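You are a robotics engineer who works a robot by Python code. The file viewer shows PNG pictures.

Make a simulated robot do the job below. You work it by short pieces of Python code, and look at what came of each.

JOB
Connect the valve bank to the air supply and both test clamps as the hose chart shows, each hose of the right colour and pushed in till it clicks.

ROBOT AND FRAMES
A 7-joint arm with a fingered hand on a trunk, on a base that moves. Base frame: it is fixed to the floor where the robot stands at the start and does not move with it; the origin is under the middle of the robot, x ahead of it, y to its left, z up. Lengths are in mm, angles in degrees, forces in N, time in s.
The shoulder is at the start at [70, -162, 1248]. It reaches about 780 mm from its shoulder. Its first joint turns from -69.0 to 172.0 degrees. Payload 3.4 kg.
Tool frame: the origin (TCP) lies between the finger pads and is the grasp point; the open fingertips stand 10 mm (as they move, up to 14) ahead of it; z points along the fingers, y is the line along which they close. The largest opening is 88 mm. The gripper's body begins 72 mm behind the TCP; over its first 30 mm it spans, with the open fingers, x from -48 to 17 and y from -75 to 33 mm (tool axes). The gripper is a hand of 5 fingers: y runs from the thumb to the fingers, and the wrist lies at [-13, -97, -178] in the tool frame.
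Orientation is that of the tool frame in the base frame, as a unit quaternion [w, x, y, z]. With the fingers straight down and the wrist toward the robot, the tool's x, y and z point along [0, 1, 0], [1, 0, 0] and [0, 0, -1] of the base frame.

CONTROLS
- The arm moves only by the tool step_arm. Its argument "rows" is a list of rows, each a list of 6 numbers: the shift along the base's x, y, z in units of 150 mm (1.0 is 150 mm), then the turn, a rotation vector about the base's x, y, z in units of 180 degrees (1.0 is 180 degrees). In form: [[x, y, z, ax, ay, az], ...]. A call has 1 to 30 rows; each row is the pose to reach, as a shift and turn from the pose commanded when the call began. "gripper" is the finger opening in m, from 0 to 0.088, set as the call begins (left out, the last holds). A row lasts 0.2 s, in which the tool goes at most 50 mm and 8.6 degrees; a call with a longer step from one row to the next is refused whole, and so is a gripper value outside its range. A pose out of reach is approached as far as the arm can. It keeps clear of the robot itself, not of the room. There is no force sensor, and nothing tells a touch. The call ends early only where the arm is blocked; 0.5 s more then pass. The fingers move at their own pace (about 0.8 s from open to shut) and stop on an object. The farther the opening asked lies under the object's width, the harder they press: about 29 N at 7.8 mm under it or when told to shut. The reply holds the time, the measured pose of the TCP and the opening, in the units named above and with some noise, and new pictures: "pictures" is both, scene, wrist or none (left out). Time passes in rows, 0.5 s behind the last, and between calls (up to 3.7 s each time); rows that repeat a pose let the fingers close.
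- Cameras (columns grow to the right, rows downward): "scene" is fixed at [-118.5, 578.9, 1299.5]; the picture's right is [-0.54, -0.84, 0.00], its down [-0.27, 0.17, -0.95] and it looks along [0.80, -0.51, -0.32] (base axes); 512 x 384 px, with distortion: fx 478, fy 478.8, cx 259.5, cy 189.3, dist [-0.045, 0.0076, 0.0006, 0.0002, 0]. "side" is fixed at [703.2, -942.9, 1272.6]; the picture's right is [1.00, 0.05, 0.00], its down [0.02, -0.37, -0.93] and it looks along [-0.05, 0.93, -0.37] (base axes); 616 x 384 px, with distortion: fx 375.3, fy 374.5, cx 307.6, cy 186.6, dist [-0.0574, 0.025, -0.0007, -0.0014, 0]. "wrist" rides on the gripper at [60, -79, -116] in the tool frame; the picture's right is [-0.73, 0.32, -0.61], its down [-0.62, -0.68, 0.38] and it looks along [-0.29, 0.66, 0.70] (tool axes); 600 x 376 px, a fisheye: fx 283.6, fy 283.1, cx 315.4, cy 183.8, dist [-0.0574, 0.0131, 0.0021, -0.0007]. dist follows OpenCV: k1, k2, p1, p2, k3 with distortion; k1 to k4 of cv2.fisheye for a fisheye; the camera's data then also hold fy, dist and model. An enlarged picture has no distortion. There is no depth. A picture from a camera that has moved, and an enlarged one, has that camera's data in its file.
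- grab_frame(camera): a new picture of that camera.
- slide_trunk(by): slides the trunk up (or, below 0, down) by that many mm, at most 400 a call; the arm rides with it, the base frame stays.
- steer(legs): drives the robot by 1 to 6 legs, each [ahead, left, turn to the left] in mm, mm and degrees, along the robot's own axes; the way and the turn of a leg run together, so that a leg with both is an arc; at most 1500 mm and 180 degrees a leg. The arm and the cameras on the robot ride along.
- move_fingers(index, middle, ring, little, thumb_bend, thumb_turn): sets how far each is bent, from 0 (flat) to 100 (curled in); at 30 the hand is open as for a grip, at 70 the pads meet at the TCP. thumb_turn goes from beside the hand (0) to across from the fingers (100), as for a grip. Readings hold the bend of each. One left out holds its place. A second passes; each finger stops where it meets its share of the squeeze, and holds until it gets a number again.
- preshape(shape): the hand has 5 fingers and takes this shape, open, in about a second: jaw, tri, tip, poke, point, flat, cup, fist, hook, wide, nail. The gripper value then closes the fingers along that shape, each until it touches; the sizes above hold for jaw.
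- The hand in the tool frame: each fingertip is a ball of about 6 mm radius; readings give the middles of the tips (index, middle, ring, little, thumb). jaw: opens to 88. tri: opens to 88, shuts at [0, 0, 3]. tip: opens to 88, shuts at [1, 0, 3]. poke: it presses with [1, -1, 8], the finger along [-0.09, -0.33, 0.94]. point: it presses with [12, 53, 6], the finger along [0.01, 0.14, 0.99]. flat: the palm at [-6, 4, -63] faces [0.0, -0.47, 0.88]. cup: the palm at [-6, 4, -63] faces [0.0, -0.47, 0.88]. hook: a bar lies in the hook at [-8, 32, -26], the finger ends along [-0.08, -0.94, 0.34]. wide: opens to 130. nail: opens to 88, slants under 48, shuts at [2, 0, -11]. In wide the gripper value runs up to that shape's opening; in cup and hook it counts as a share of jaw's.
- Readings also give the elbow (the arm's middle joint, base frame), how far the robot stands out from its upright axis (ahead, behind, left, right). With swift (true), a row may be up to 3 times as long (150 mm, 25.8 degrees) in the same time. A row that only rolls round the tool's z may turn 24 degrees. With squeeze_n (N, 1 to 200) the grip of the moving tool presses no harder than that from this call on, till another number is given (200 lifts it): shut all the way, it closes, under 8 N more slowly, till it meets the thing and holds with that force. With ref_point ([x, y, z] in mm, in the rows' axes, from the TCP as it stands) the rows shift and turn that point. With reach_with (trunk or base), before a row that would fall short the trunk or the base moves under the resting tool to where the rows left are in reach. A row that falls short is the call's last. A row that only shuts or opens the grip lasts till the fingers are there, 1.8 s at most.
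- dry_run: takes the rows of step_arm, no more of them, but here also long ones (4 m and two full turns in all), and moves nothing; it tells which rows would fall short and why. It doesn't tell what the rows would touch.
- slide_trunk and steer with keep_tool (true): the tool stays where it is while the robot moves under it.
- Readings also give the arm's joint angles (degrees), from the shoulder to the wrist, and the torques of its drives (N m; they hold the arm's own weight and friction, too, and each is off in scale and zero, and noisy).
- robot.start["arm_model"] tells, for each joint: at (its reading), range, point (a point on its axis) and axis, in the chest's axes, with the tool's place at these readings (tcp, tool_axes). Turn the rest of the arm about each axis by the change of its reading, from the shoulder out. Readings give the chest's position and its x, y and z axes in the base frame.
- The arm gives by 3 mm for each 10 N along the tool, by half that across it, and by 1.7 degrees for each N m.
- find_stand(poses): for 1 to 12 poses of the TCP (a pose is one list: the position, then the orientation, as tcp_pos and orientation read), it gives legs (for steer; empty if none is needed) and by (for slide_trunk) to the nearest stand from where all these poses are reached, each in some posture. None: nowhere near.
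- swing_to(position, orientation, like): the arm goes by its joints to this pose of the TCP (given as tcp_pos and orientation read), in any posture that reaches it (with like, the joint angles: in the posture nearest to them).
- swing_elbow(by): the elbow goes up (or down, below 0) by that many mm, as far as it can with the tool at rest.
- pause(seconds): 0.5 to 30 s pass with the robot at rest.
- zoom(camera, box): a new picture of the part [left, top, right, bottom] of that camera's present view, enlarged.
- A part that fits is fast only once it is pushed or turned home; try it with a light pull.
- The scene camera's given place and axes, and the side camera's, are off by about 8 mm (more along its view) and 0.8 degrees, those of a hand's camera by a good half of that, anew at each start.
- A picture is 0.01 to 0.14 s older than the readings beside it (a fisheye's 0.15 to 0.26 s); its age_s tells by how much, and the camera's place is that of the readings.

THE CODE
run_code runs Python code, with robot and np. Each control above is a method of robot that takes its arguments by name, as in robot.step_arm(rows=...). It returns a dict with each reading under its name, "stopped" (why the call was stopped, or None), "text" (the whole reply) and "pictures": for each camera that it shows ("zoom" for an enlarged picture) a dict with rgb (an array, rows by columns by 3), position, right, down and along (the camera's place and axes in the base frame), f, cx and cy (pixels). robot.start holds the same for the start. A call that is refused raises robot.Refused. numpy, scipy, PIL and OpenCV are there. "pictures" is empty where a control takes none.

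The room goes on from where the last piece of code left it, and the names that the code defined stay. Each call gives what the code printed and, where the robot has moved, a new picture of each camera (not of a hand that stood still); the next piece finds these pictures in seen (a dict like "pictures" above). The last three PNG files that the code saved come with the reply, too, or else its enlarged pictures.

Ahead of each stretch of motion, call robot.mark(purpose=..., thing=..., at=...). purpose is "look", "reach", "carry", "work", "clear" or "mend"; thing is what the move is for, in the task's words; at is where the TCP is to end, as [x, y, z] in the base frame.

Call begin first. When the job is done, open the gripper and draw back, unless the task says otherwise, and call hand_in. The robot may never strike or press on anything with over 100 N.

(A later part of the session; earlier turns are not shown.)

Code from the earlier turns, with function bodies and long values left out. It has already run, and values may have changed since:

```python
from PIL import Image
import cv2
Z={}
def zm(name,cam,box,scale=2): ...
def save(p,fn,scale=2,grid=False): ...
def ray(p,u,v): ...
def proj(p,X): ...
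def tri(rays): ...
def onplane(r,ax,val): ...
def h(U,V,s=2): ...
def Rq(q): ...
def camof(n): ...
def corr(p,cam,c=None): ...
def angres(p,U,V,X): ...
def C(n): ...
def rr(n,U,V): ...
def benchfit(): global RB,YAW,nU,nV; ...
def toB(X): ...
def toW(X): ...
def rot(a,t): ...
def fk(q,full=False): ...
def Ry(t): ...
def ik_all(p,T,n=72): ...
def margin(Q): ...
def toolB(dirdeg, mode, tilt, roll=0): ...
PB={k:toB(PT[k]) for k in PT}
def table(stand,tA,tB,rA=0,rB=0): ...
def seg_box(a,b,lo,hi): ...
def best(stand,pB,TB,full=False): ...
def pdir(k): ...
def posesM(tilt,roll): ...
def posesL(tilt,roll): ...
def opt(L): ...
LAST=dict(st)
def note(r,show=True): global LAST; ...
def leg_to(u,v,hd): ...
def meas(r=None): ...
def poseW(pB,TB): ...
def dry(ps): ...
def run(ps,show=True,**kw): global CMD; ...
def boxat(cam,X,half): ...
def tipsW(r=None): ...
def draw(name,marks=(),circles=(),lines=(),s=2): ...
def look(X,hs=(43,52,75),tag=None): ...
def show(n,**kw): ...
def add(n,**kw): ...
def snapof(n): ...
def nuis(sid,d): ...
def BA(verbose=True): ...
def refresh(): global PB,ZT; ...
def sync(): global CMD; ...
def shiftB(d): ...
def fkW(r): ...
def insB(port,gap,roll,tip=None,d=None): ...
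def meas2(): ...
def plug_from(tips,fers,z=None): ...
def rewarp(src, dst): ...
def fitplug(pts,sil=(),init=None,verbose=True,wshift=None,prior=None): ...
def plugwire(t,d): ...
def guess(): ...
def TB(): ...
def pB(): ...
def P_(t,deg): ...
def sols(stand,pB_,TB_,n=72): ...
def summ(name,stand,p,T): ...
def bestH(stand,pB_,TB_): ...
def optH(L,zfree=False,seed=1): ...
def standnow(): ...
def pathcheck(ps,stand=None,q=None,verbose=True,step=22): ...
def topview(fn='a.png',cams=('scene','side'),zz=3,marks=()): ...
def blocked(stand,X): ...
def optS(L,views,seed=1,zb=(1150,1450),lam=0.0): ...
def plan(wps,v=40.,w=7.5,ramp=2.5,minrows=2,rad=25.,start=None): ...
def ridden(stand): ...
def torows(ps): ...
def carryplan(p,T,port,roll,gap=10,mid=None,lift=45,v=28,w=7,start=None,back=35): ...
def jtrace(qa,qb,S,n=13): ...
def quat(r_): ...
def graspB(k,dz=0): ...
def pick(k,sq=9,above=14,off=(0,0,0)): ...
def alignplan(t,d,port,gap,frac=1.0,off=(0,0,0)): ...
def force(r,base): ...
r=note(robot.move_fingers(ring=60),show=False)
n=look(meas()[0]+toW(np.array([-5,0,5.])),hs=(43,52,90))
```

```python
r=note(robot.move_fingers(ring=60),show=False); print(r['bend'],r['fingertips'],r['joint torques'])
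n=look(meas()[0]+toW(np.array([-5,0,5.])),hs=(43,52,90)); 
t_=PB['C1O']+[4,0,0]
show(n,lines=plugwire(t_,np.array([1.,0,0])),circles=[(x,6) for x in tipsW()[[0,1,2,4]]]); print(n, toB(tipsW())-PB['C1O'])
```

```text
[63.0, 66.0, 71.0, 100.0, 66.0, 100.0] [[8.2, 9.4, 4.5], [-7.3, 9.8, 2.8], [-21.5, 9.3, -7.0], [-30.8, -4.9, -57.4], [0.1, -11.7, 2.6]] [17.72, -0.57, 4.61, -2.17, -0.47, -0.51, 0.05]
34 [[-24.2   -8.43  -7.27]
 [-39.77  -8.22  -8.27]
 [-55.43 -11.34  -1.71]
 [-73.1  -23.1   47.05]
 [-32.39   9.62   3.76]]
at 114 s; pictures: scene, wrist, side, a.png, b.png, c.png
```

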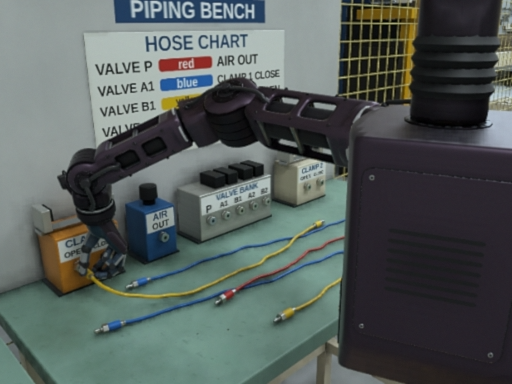

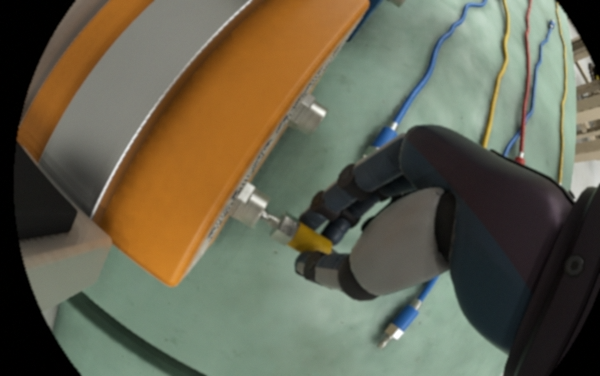

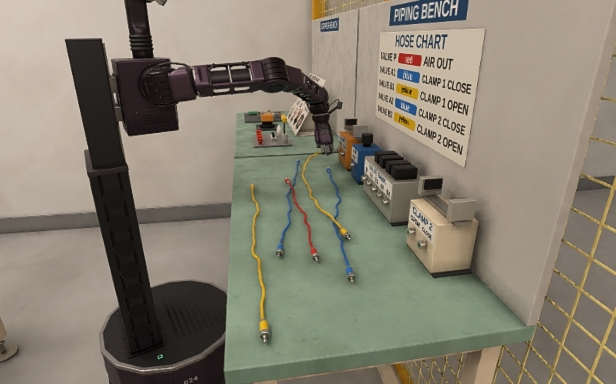

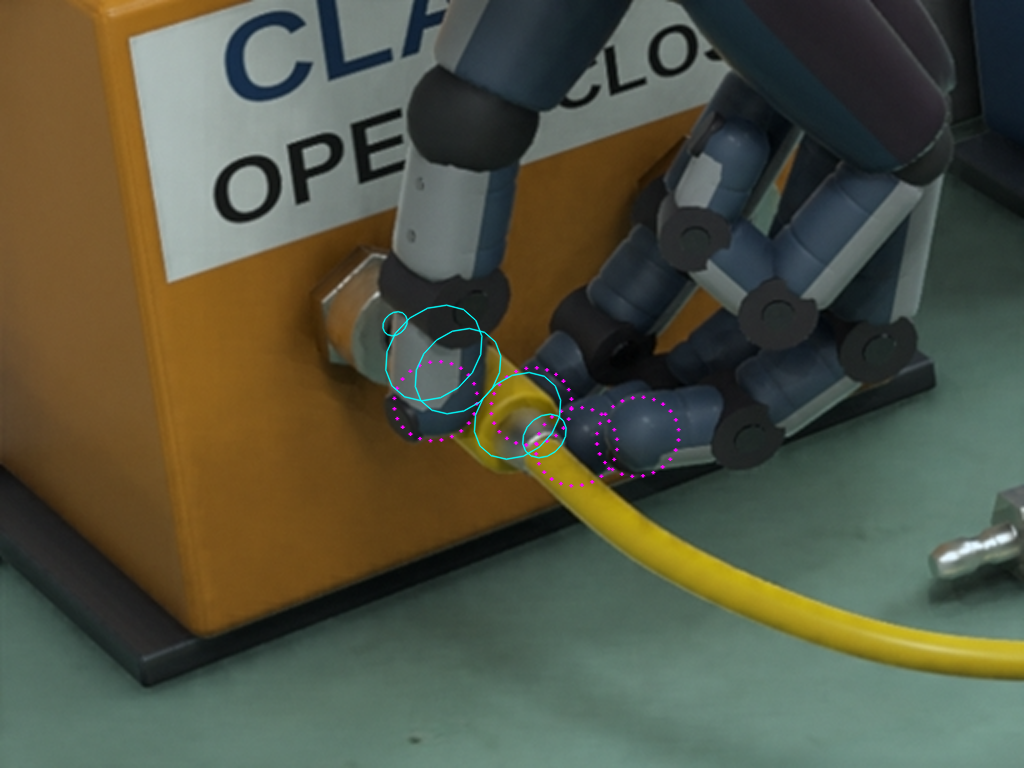

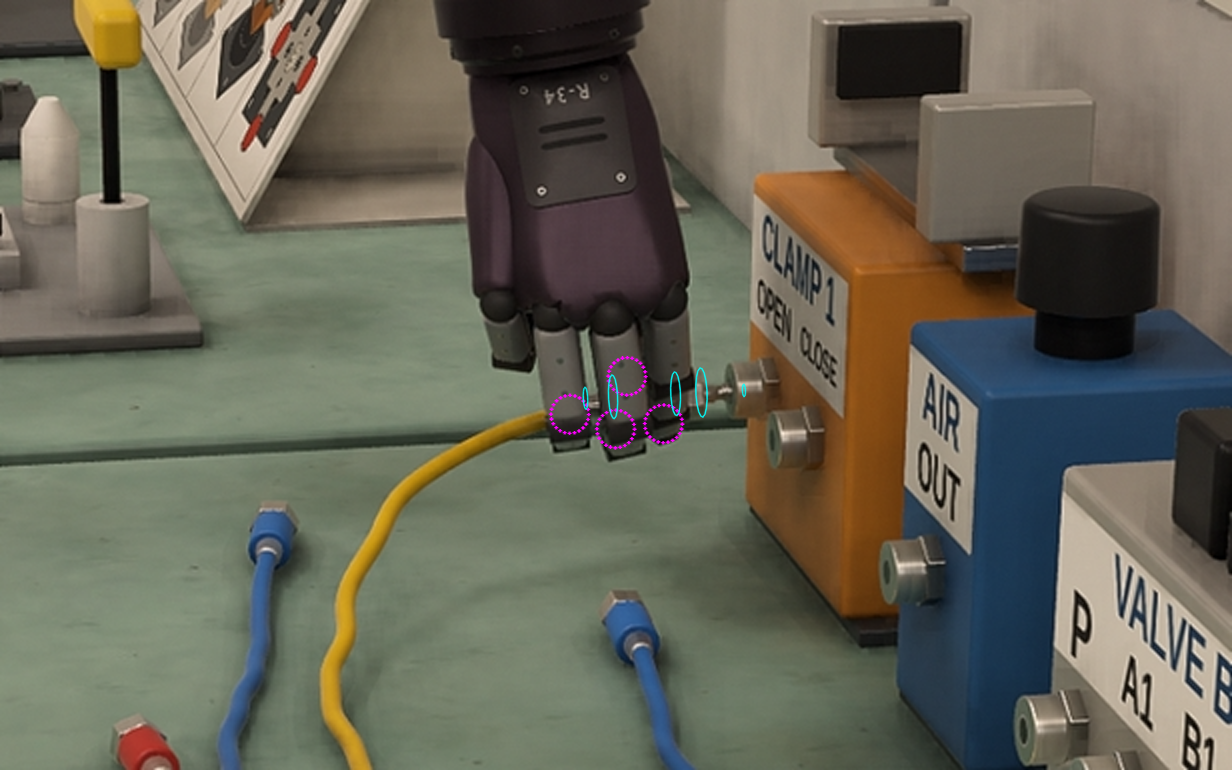

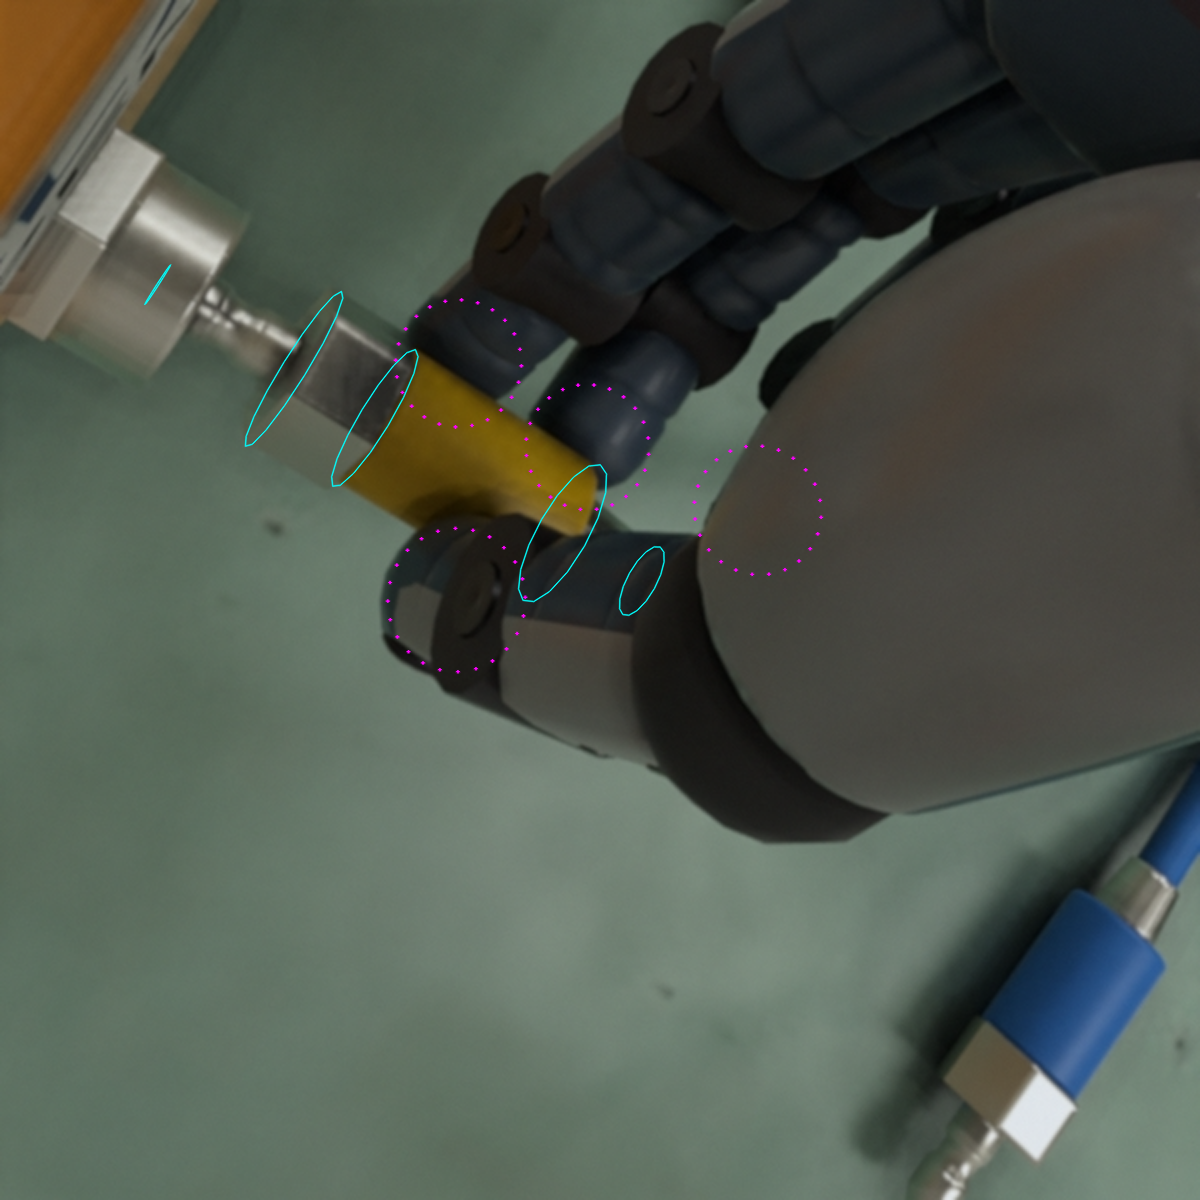

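```python
r=note(robot.move_fingers(ring=73),show=False); print(r['bend'],r['fingertips'],r['joint torques'])
n=look(meas()[0]+toW(np.array([-5,0,5.])),hs=(43,52,90)); 
show(n,lines=plugwire(t_,np.array([1.,0,0]))); print(n, toB(tipsW())-PB['C1O'])
```

```text
[63.0, 66.0, 72.0, 100.0, 66.0, 100.0] [[8.2, 9.4, 4.5], [-7.3, 9.8, 2.8], [-22.9, 4.0, -6.1], [-30.8, -4.9, -57.4], [0.1, -11.7, 2.6]] [17.72, -0.51, 4.59, -2.2, -0.47, -0.53, 0.06]
35 [[-24.2   -8.43  -7.27]
 [-39.77  -8.22  -8.27]
 [-56.62  -6.19  -0.02]
 [-73.1  -23.1   47.05]
 [-32.39   9.62   3.76]]
at 115 s; pictures: scene, wrist, side, a.png, b.png, c.png
```

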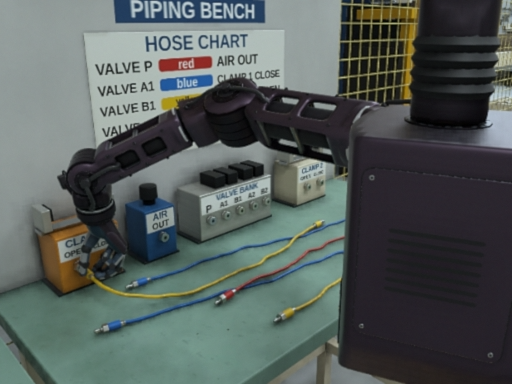

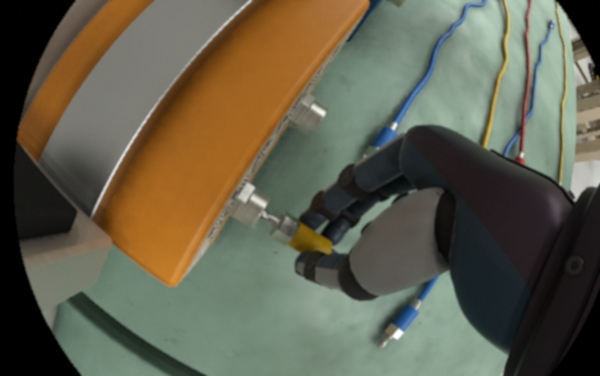

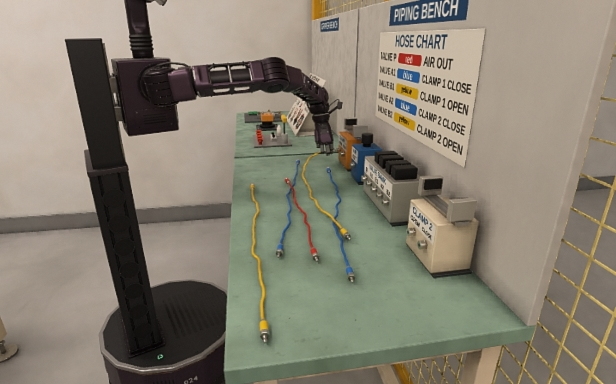

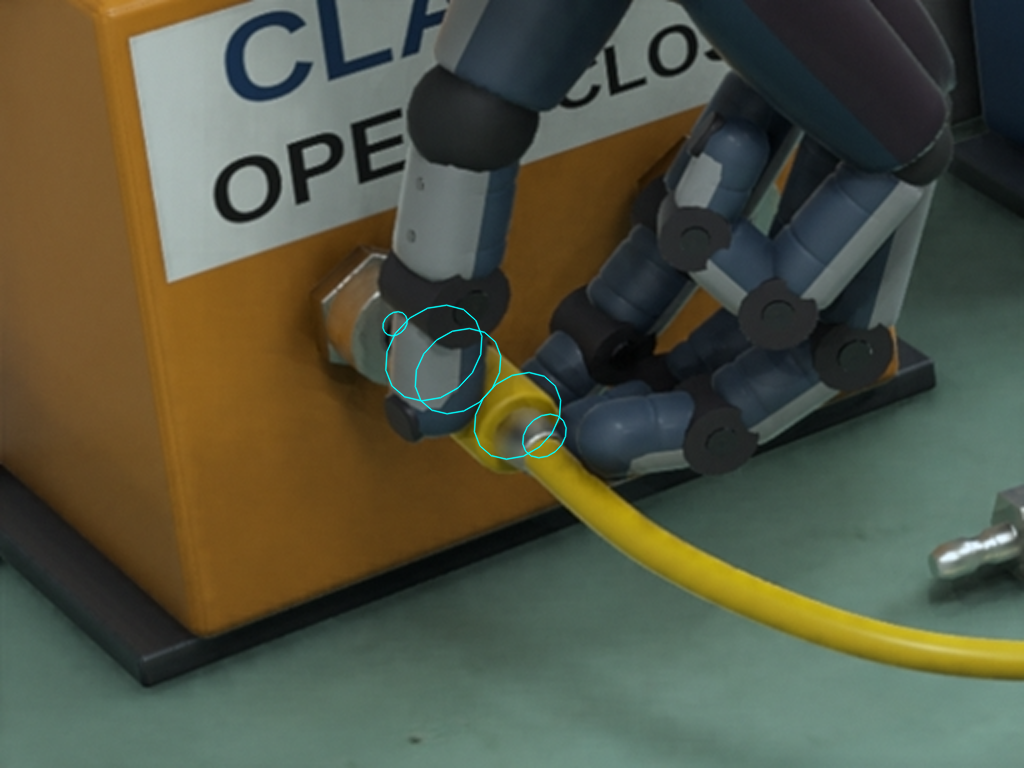

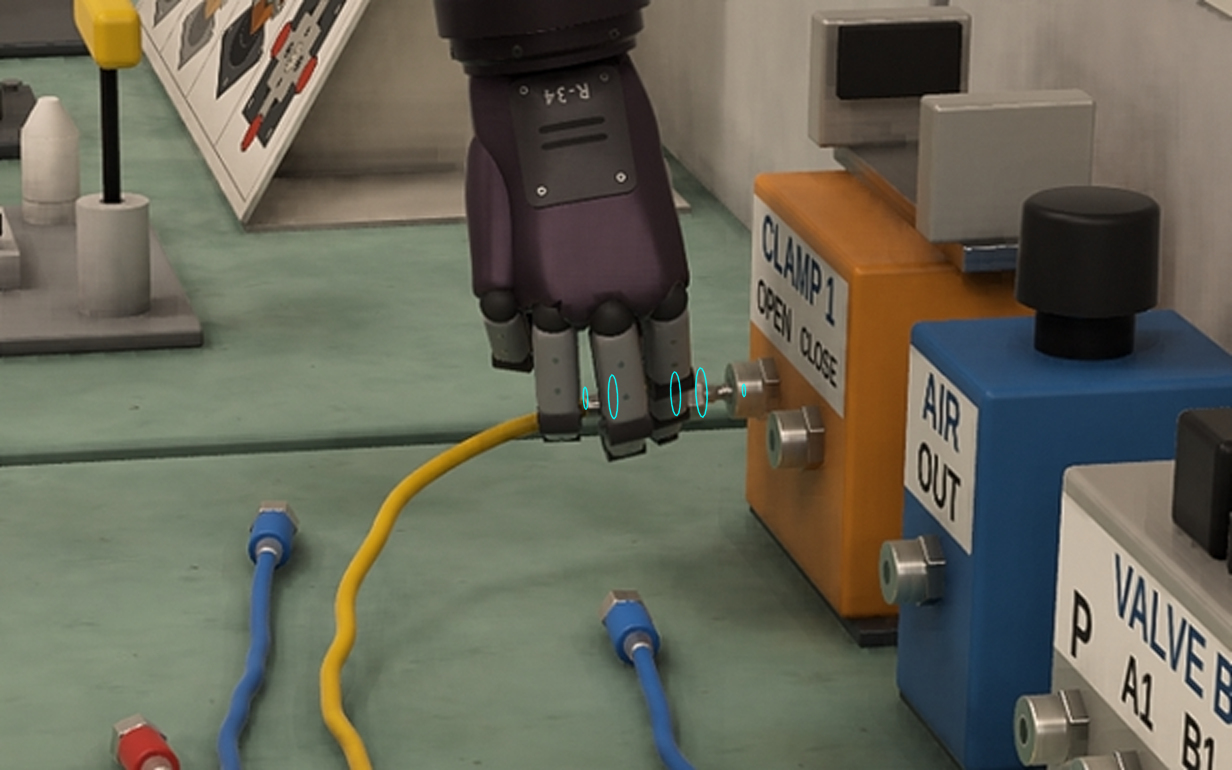

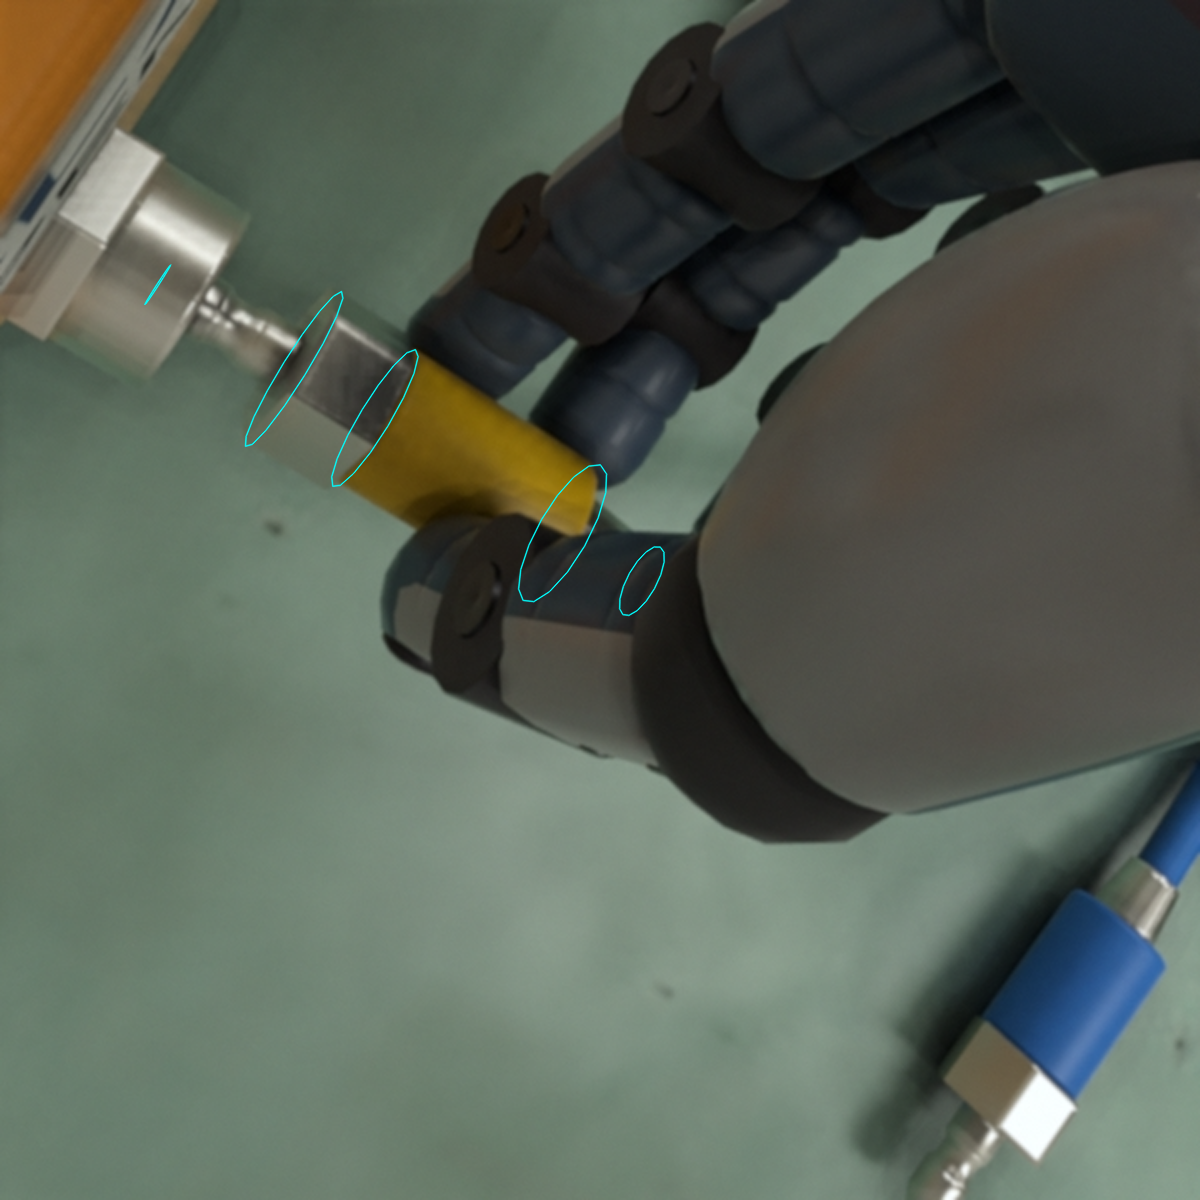

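```python
B0=dict(LAST); B0['joint torques']=list(np.array(LAST['joint torques'])+[0,0,0,0,0.3,0.35,0]*np.array([0,0,0,0,1,1,0]))
r=run([shiftB([x,0,0]) for x in (2,4.5,7,9)]); print(r['fingertips'],r['joint torques'],force(r,B0))
n=look(meas()[0]+toW(np.array([-5,0,5.])),hs=(43,52,90)); 
show(n,lines=plugwire(t_+[4,0,0],np.array([1.,0,0]))); print(n, toB(tipsW())-PB['C1O'])
```

```text
t 116.3 stopped None tcpB [792.48 271.03 877.2 ] w 8.9 q [96.3, 18.8, -125.7, 53.4, -75.0, 68.4, -31.2]
  err pos [-1.2  -0.5   1.48] rot [ 0.11  0.32 -0.17]
[[8.4, 11.3, 5.6], [-7.3, 9.8, 2.8], [-22.9, 4.0, -6.1], [-30.8, -4.9, -57.4], [-0.8, -10.9, 1.0]] [17.15, -1.22, 4.6, -2.23, -0.45, -0.8, 0.05] [ 4.21  1.69 -5.04]
36 [[-14.93 -10.1   -8.23]
 [-30.87  -8.77  -7.37]
 [-47.73  -6.74   0.88]
 [-64.21 -23.65  47.95]
 [-24.66   7.66   5.5 ]]
at 116 s; pictures: scene, wrist, side, a.png, b.png, c.png
```

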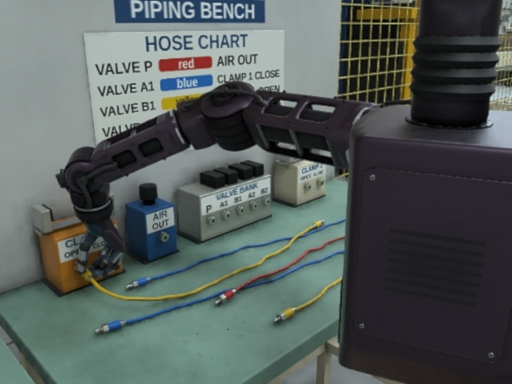

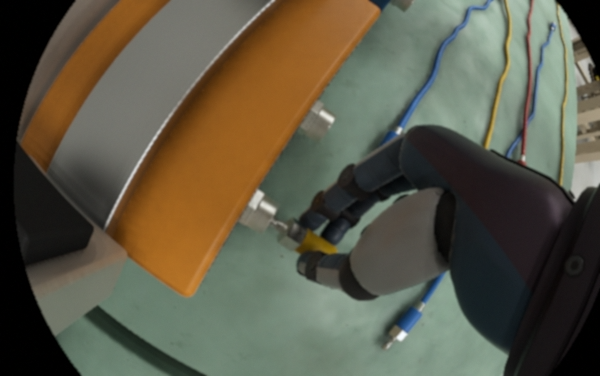

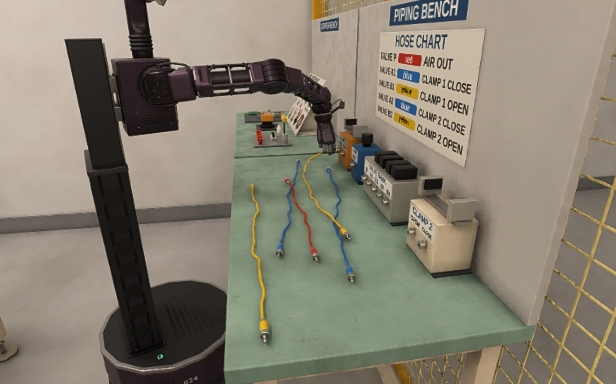

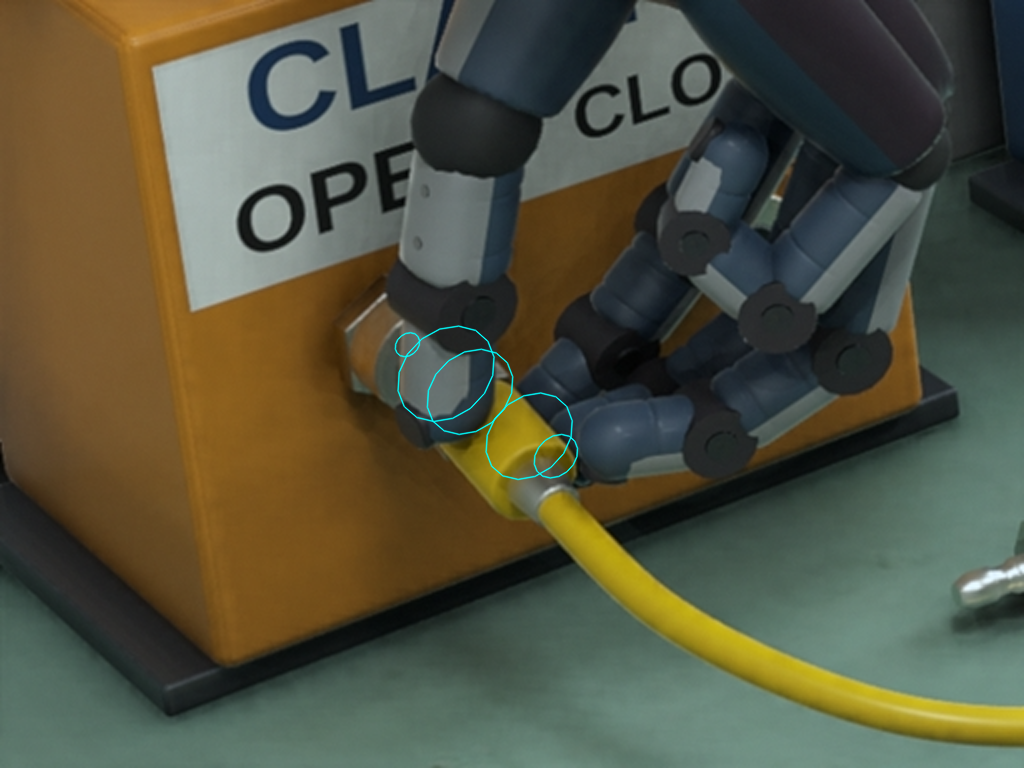

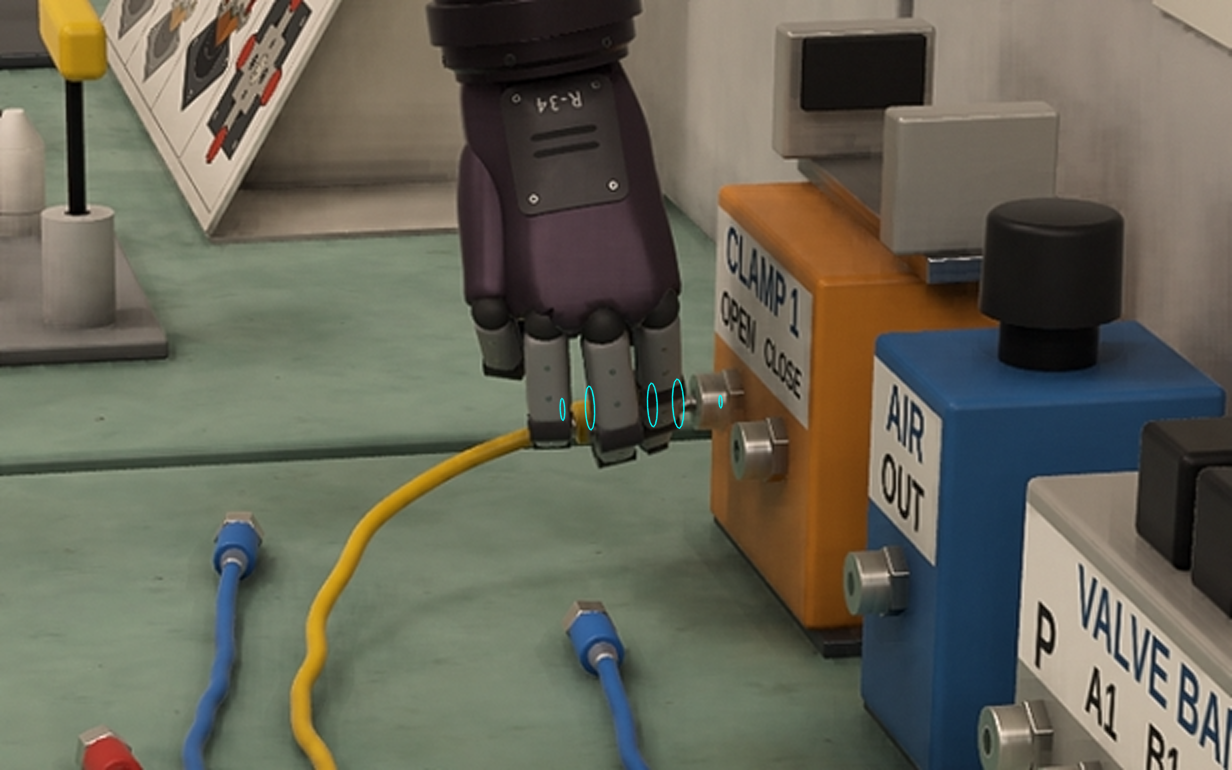

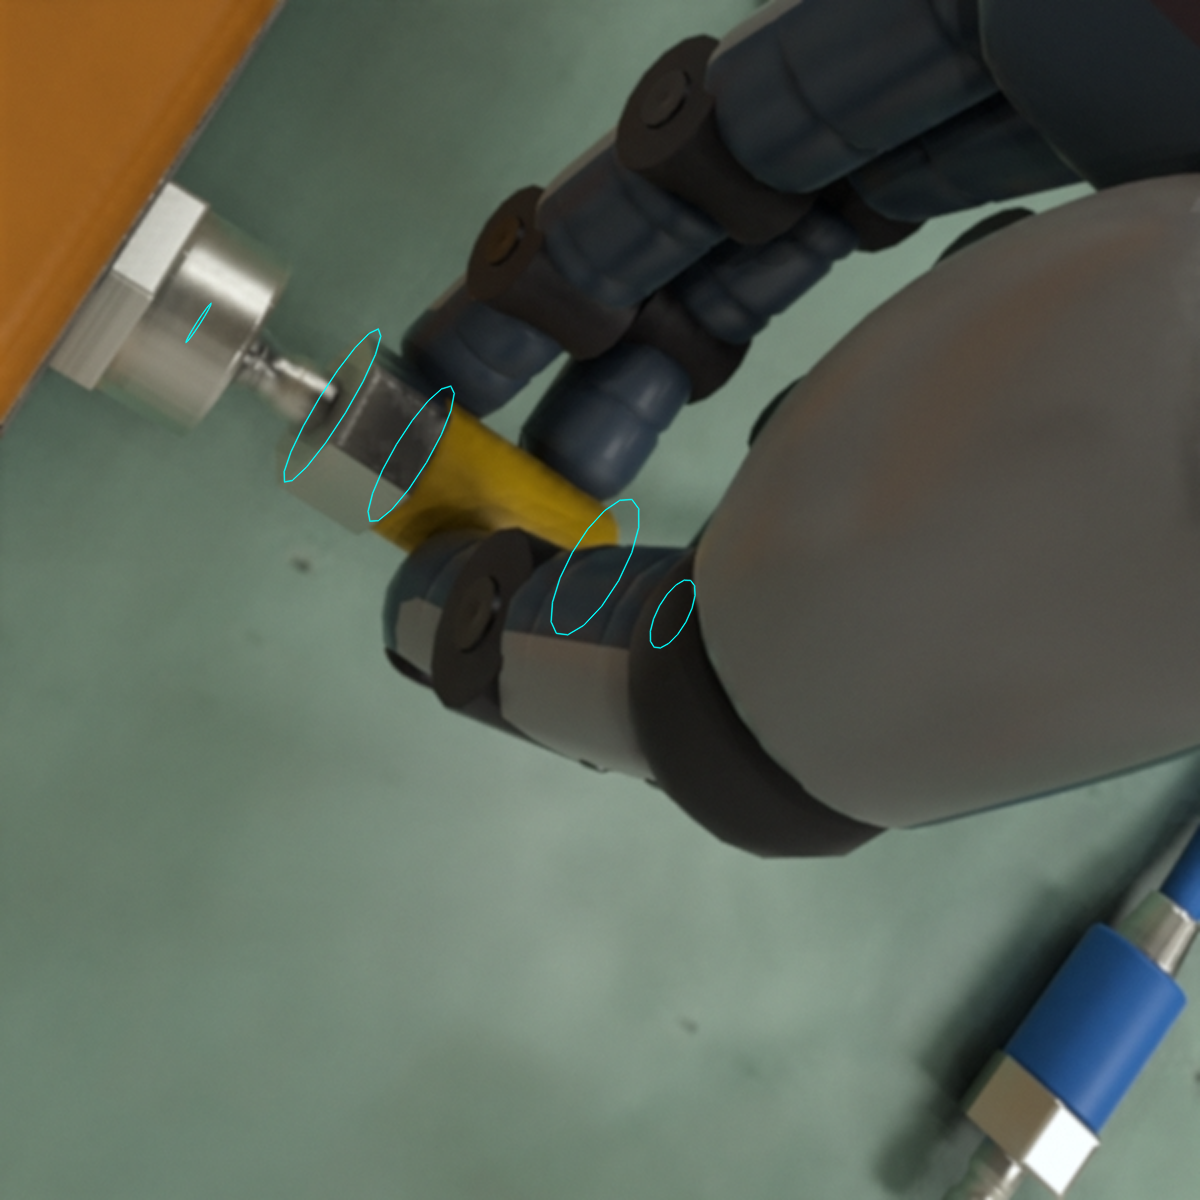

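```python
n=look(meas()[0]+toW(np.array([0,0,0.])),hs=(43,52,70)); 
show(n); print(n, Z[f'w{n}'].keys(), Z[f'w{n}'].get('age_s'), Z['w36'].get('age_s'))
```

```text
37 dict_keys(['position', 'right', 'down', 'along', 'f', 'cx', 'cy', 'age_s', 'rgb']) 0.213 0.213
at 116 s; pictures: a.png, b.png, c.png
```

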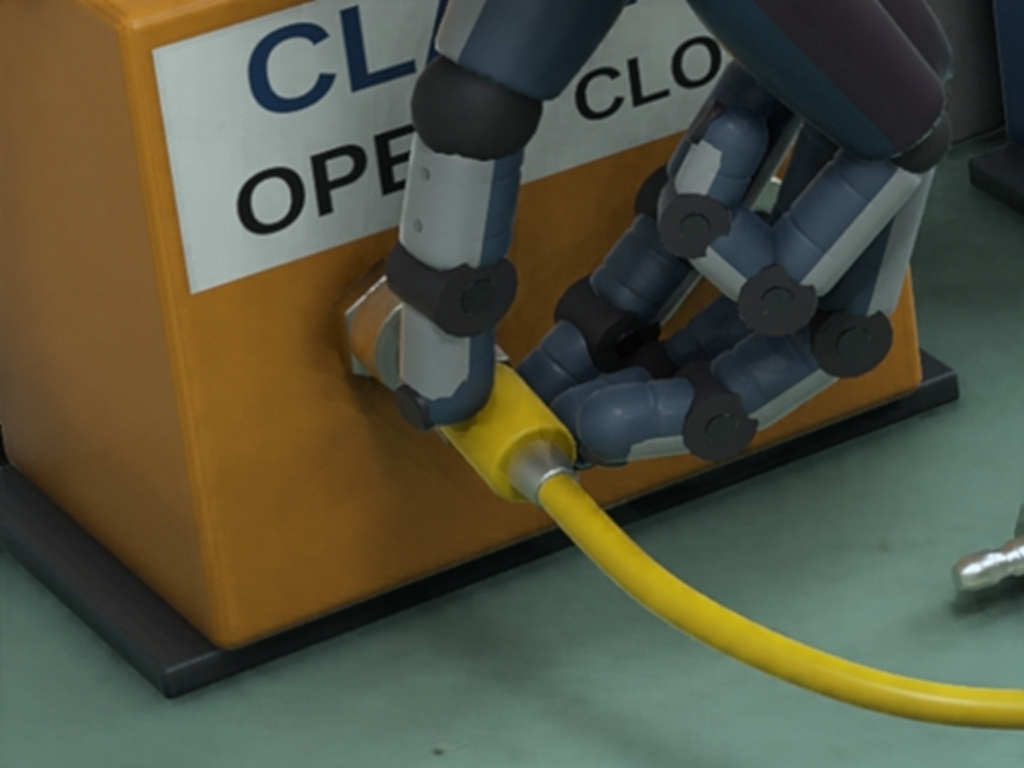

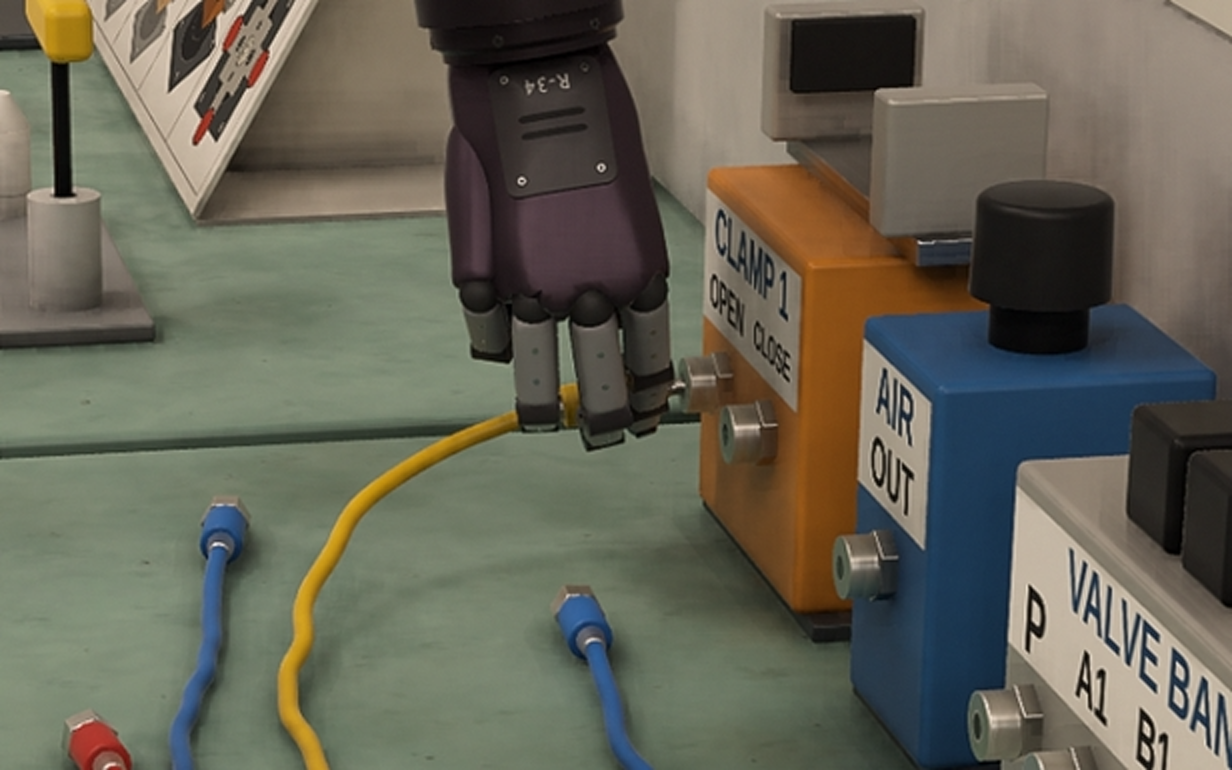

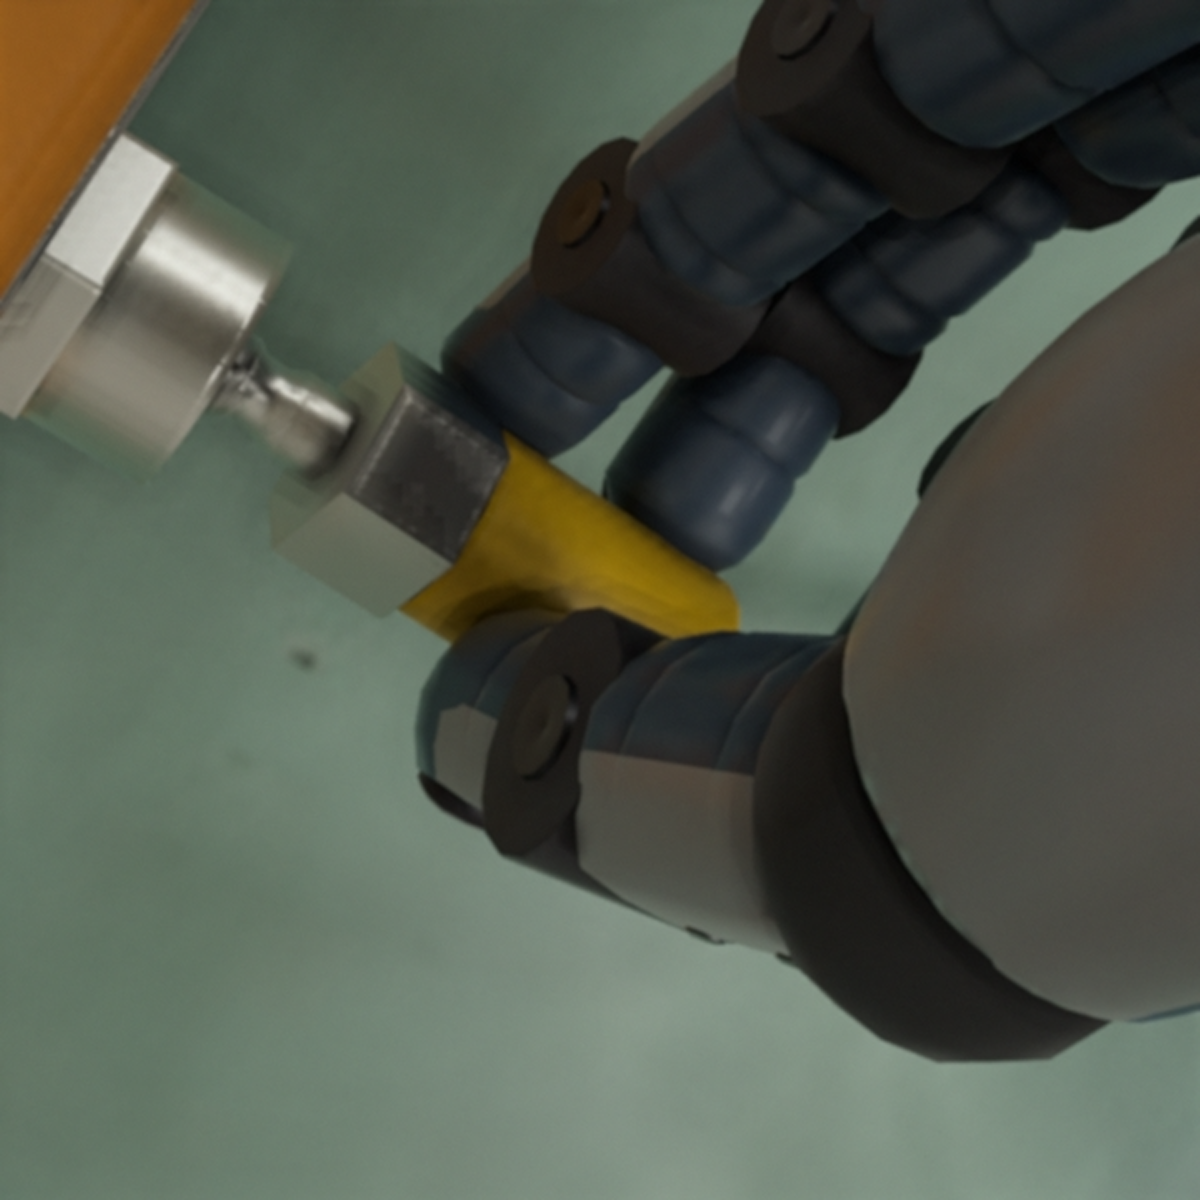

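```python
for k in ('w34','w35','w36','w37'):
    z=Z[k]; print(k,toB(np.array(z['position'])),toB(np.array(z['along'])),z['f'],z['cx'],z['cy'],(proj(C(k),toW(PB['C1O']))[0]+.5)*2-.5)
w=seen['wrist']; print({k:v for k,v in w.items() if k!='rgb'})
print(proj(corr(w,'wrist'),toW(PB['C1O'])))
Image.fromarray(cv2.resize(w['rgb'][150:290,220:380],None,fx=7,fy=7,interpolation=cv2.INTER_CUBIC)).save('a.png')
```

```text
w34 [ 823.58  275.35 1023.9 ] [-0.17 -0.2  -0.97] 786.2 250.1 67.3 [196.65 308.29]
w35 [ 823.58  275.35 1023.9 ] [-0.17 -0.2  -0.97] 786.2 250.1 67.3 [196.7  308.35]
w36 [ 832.71  275.87 1025.5 ] [-0.17 -0.2  -0.96] 788.7 246.3 73.8 [274.86 369.44]
w37 [ 832.71  275.87 1025.5 ] [-0.17 -0.2  -0.96] 1084.0 283.6 43.0 [267.74 390.72]
{'position': array([ 752.4,  451. , 1025.5]), 'right': array([-0.69, -0.68,  0.25]), 'down': array([-0.72,  0.69, -0.08]), 'along': array([-0.12, -0.23, -0.96]), 'f': 283.6, 'cx': 315.4, 'cy': 183.8, 'fy': 283.1, 'dist': array([-0.06,  0.01,  0.  , -0.  ]), 'model': 'fisheye', 'age_s': 0.213}
[[276.74 222.94]]
at 116 s; pictures: a.png
```

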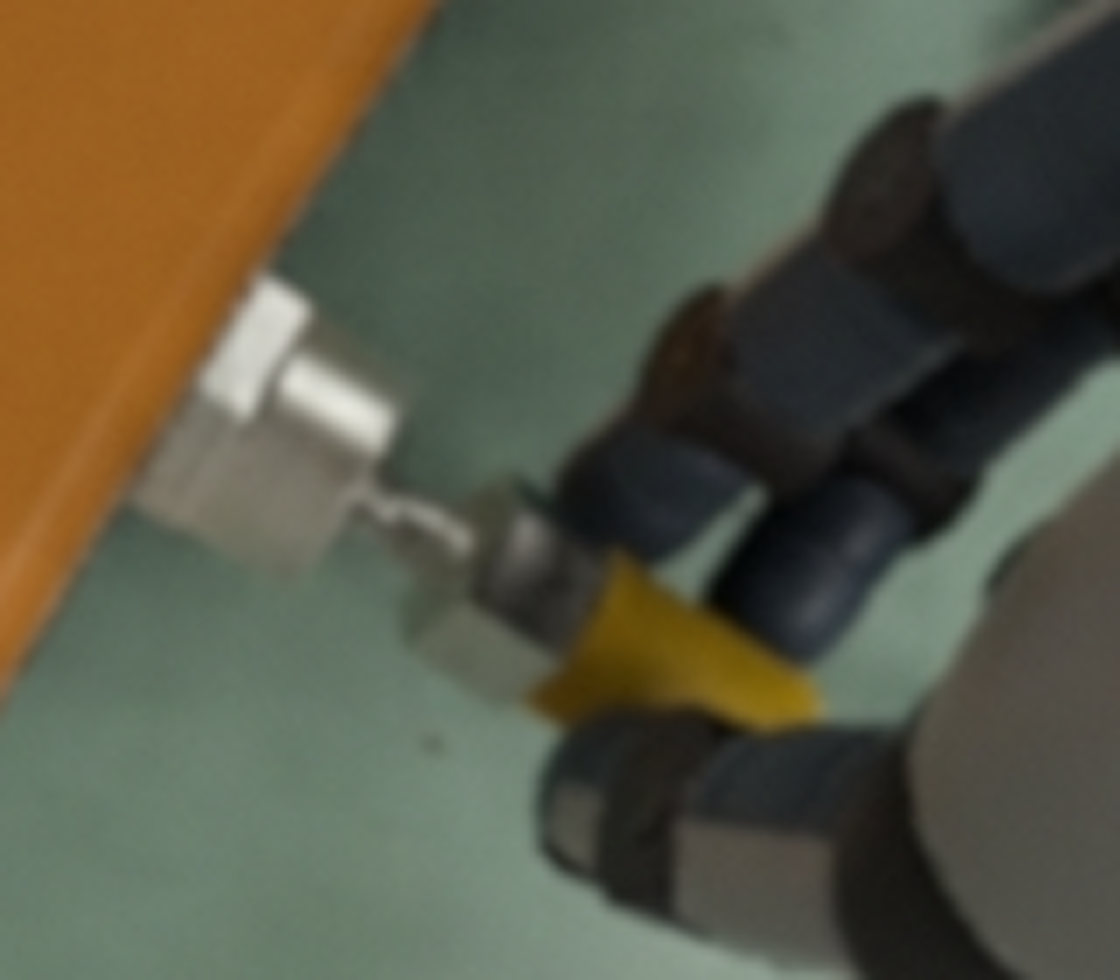

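```python
r=note(robot.pause(seconds=0.5)); print(r['fingertips'],r['joint torques'],force(r,B0))
n=look(meas()[0]+toW(np.array([0,0,0.])),hs=(43,52,70)); 
show(n,marks=[toW(PB['C1O'])]); print(n)
```

```text
t 116.8 stopped None tcpB [792.5  271.13 877.2 ] w 8.9 q [96.3, 18.8, -125.7, 53.5, -75.0, 68.4, -31.2]
[[8.4, 11.3, 5.6], [-7.3, 9.8, 2.8], [-22.9, 4.0, -6.1], [-30.8, -4.9, -57.4], [-0.8, -10.9, 1.0]] [17.48, -0.92, 4.52, -2.01, -0.42, -0.82, 0.07] [ 4.4   1.91 -6.36]
38
at 117 s; pictures: scene, wrist, side, a.png, b.png, c.png
```

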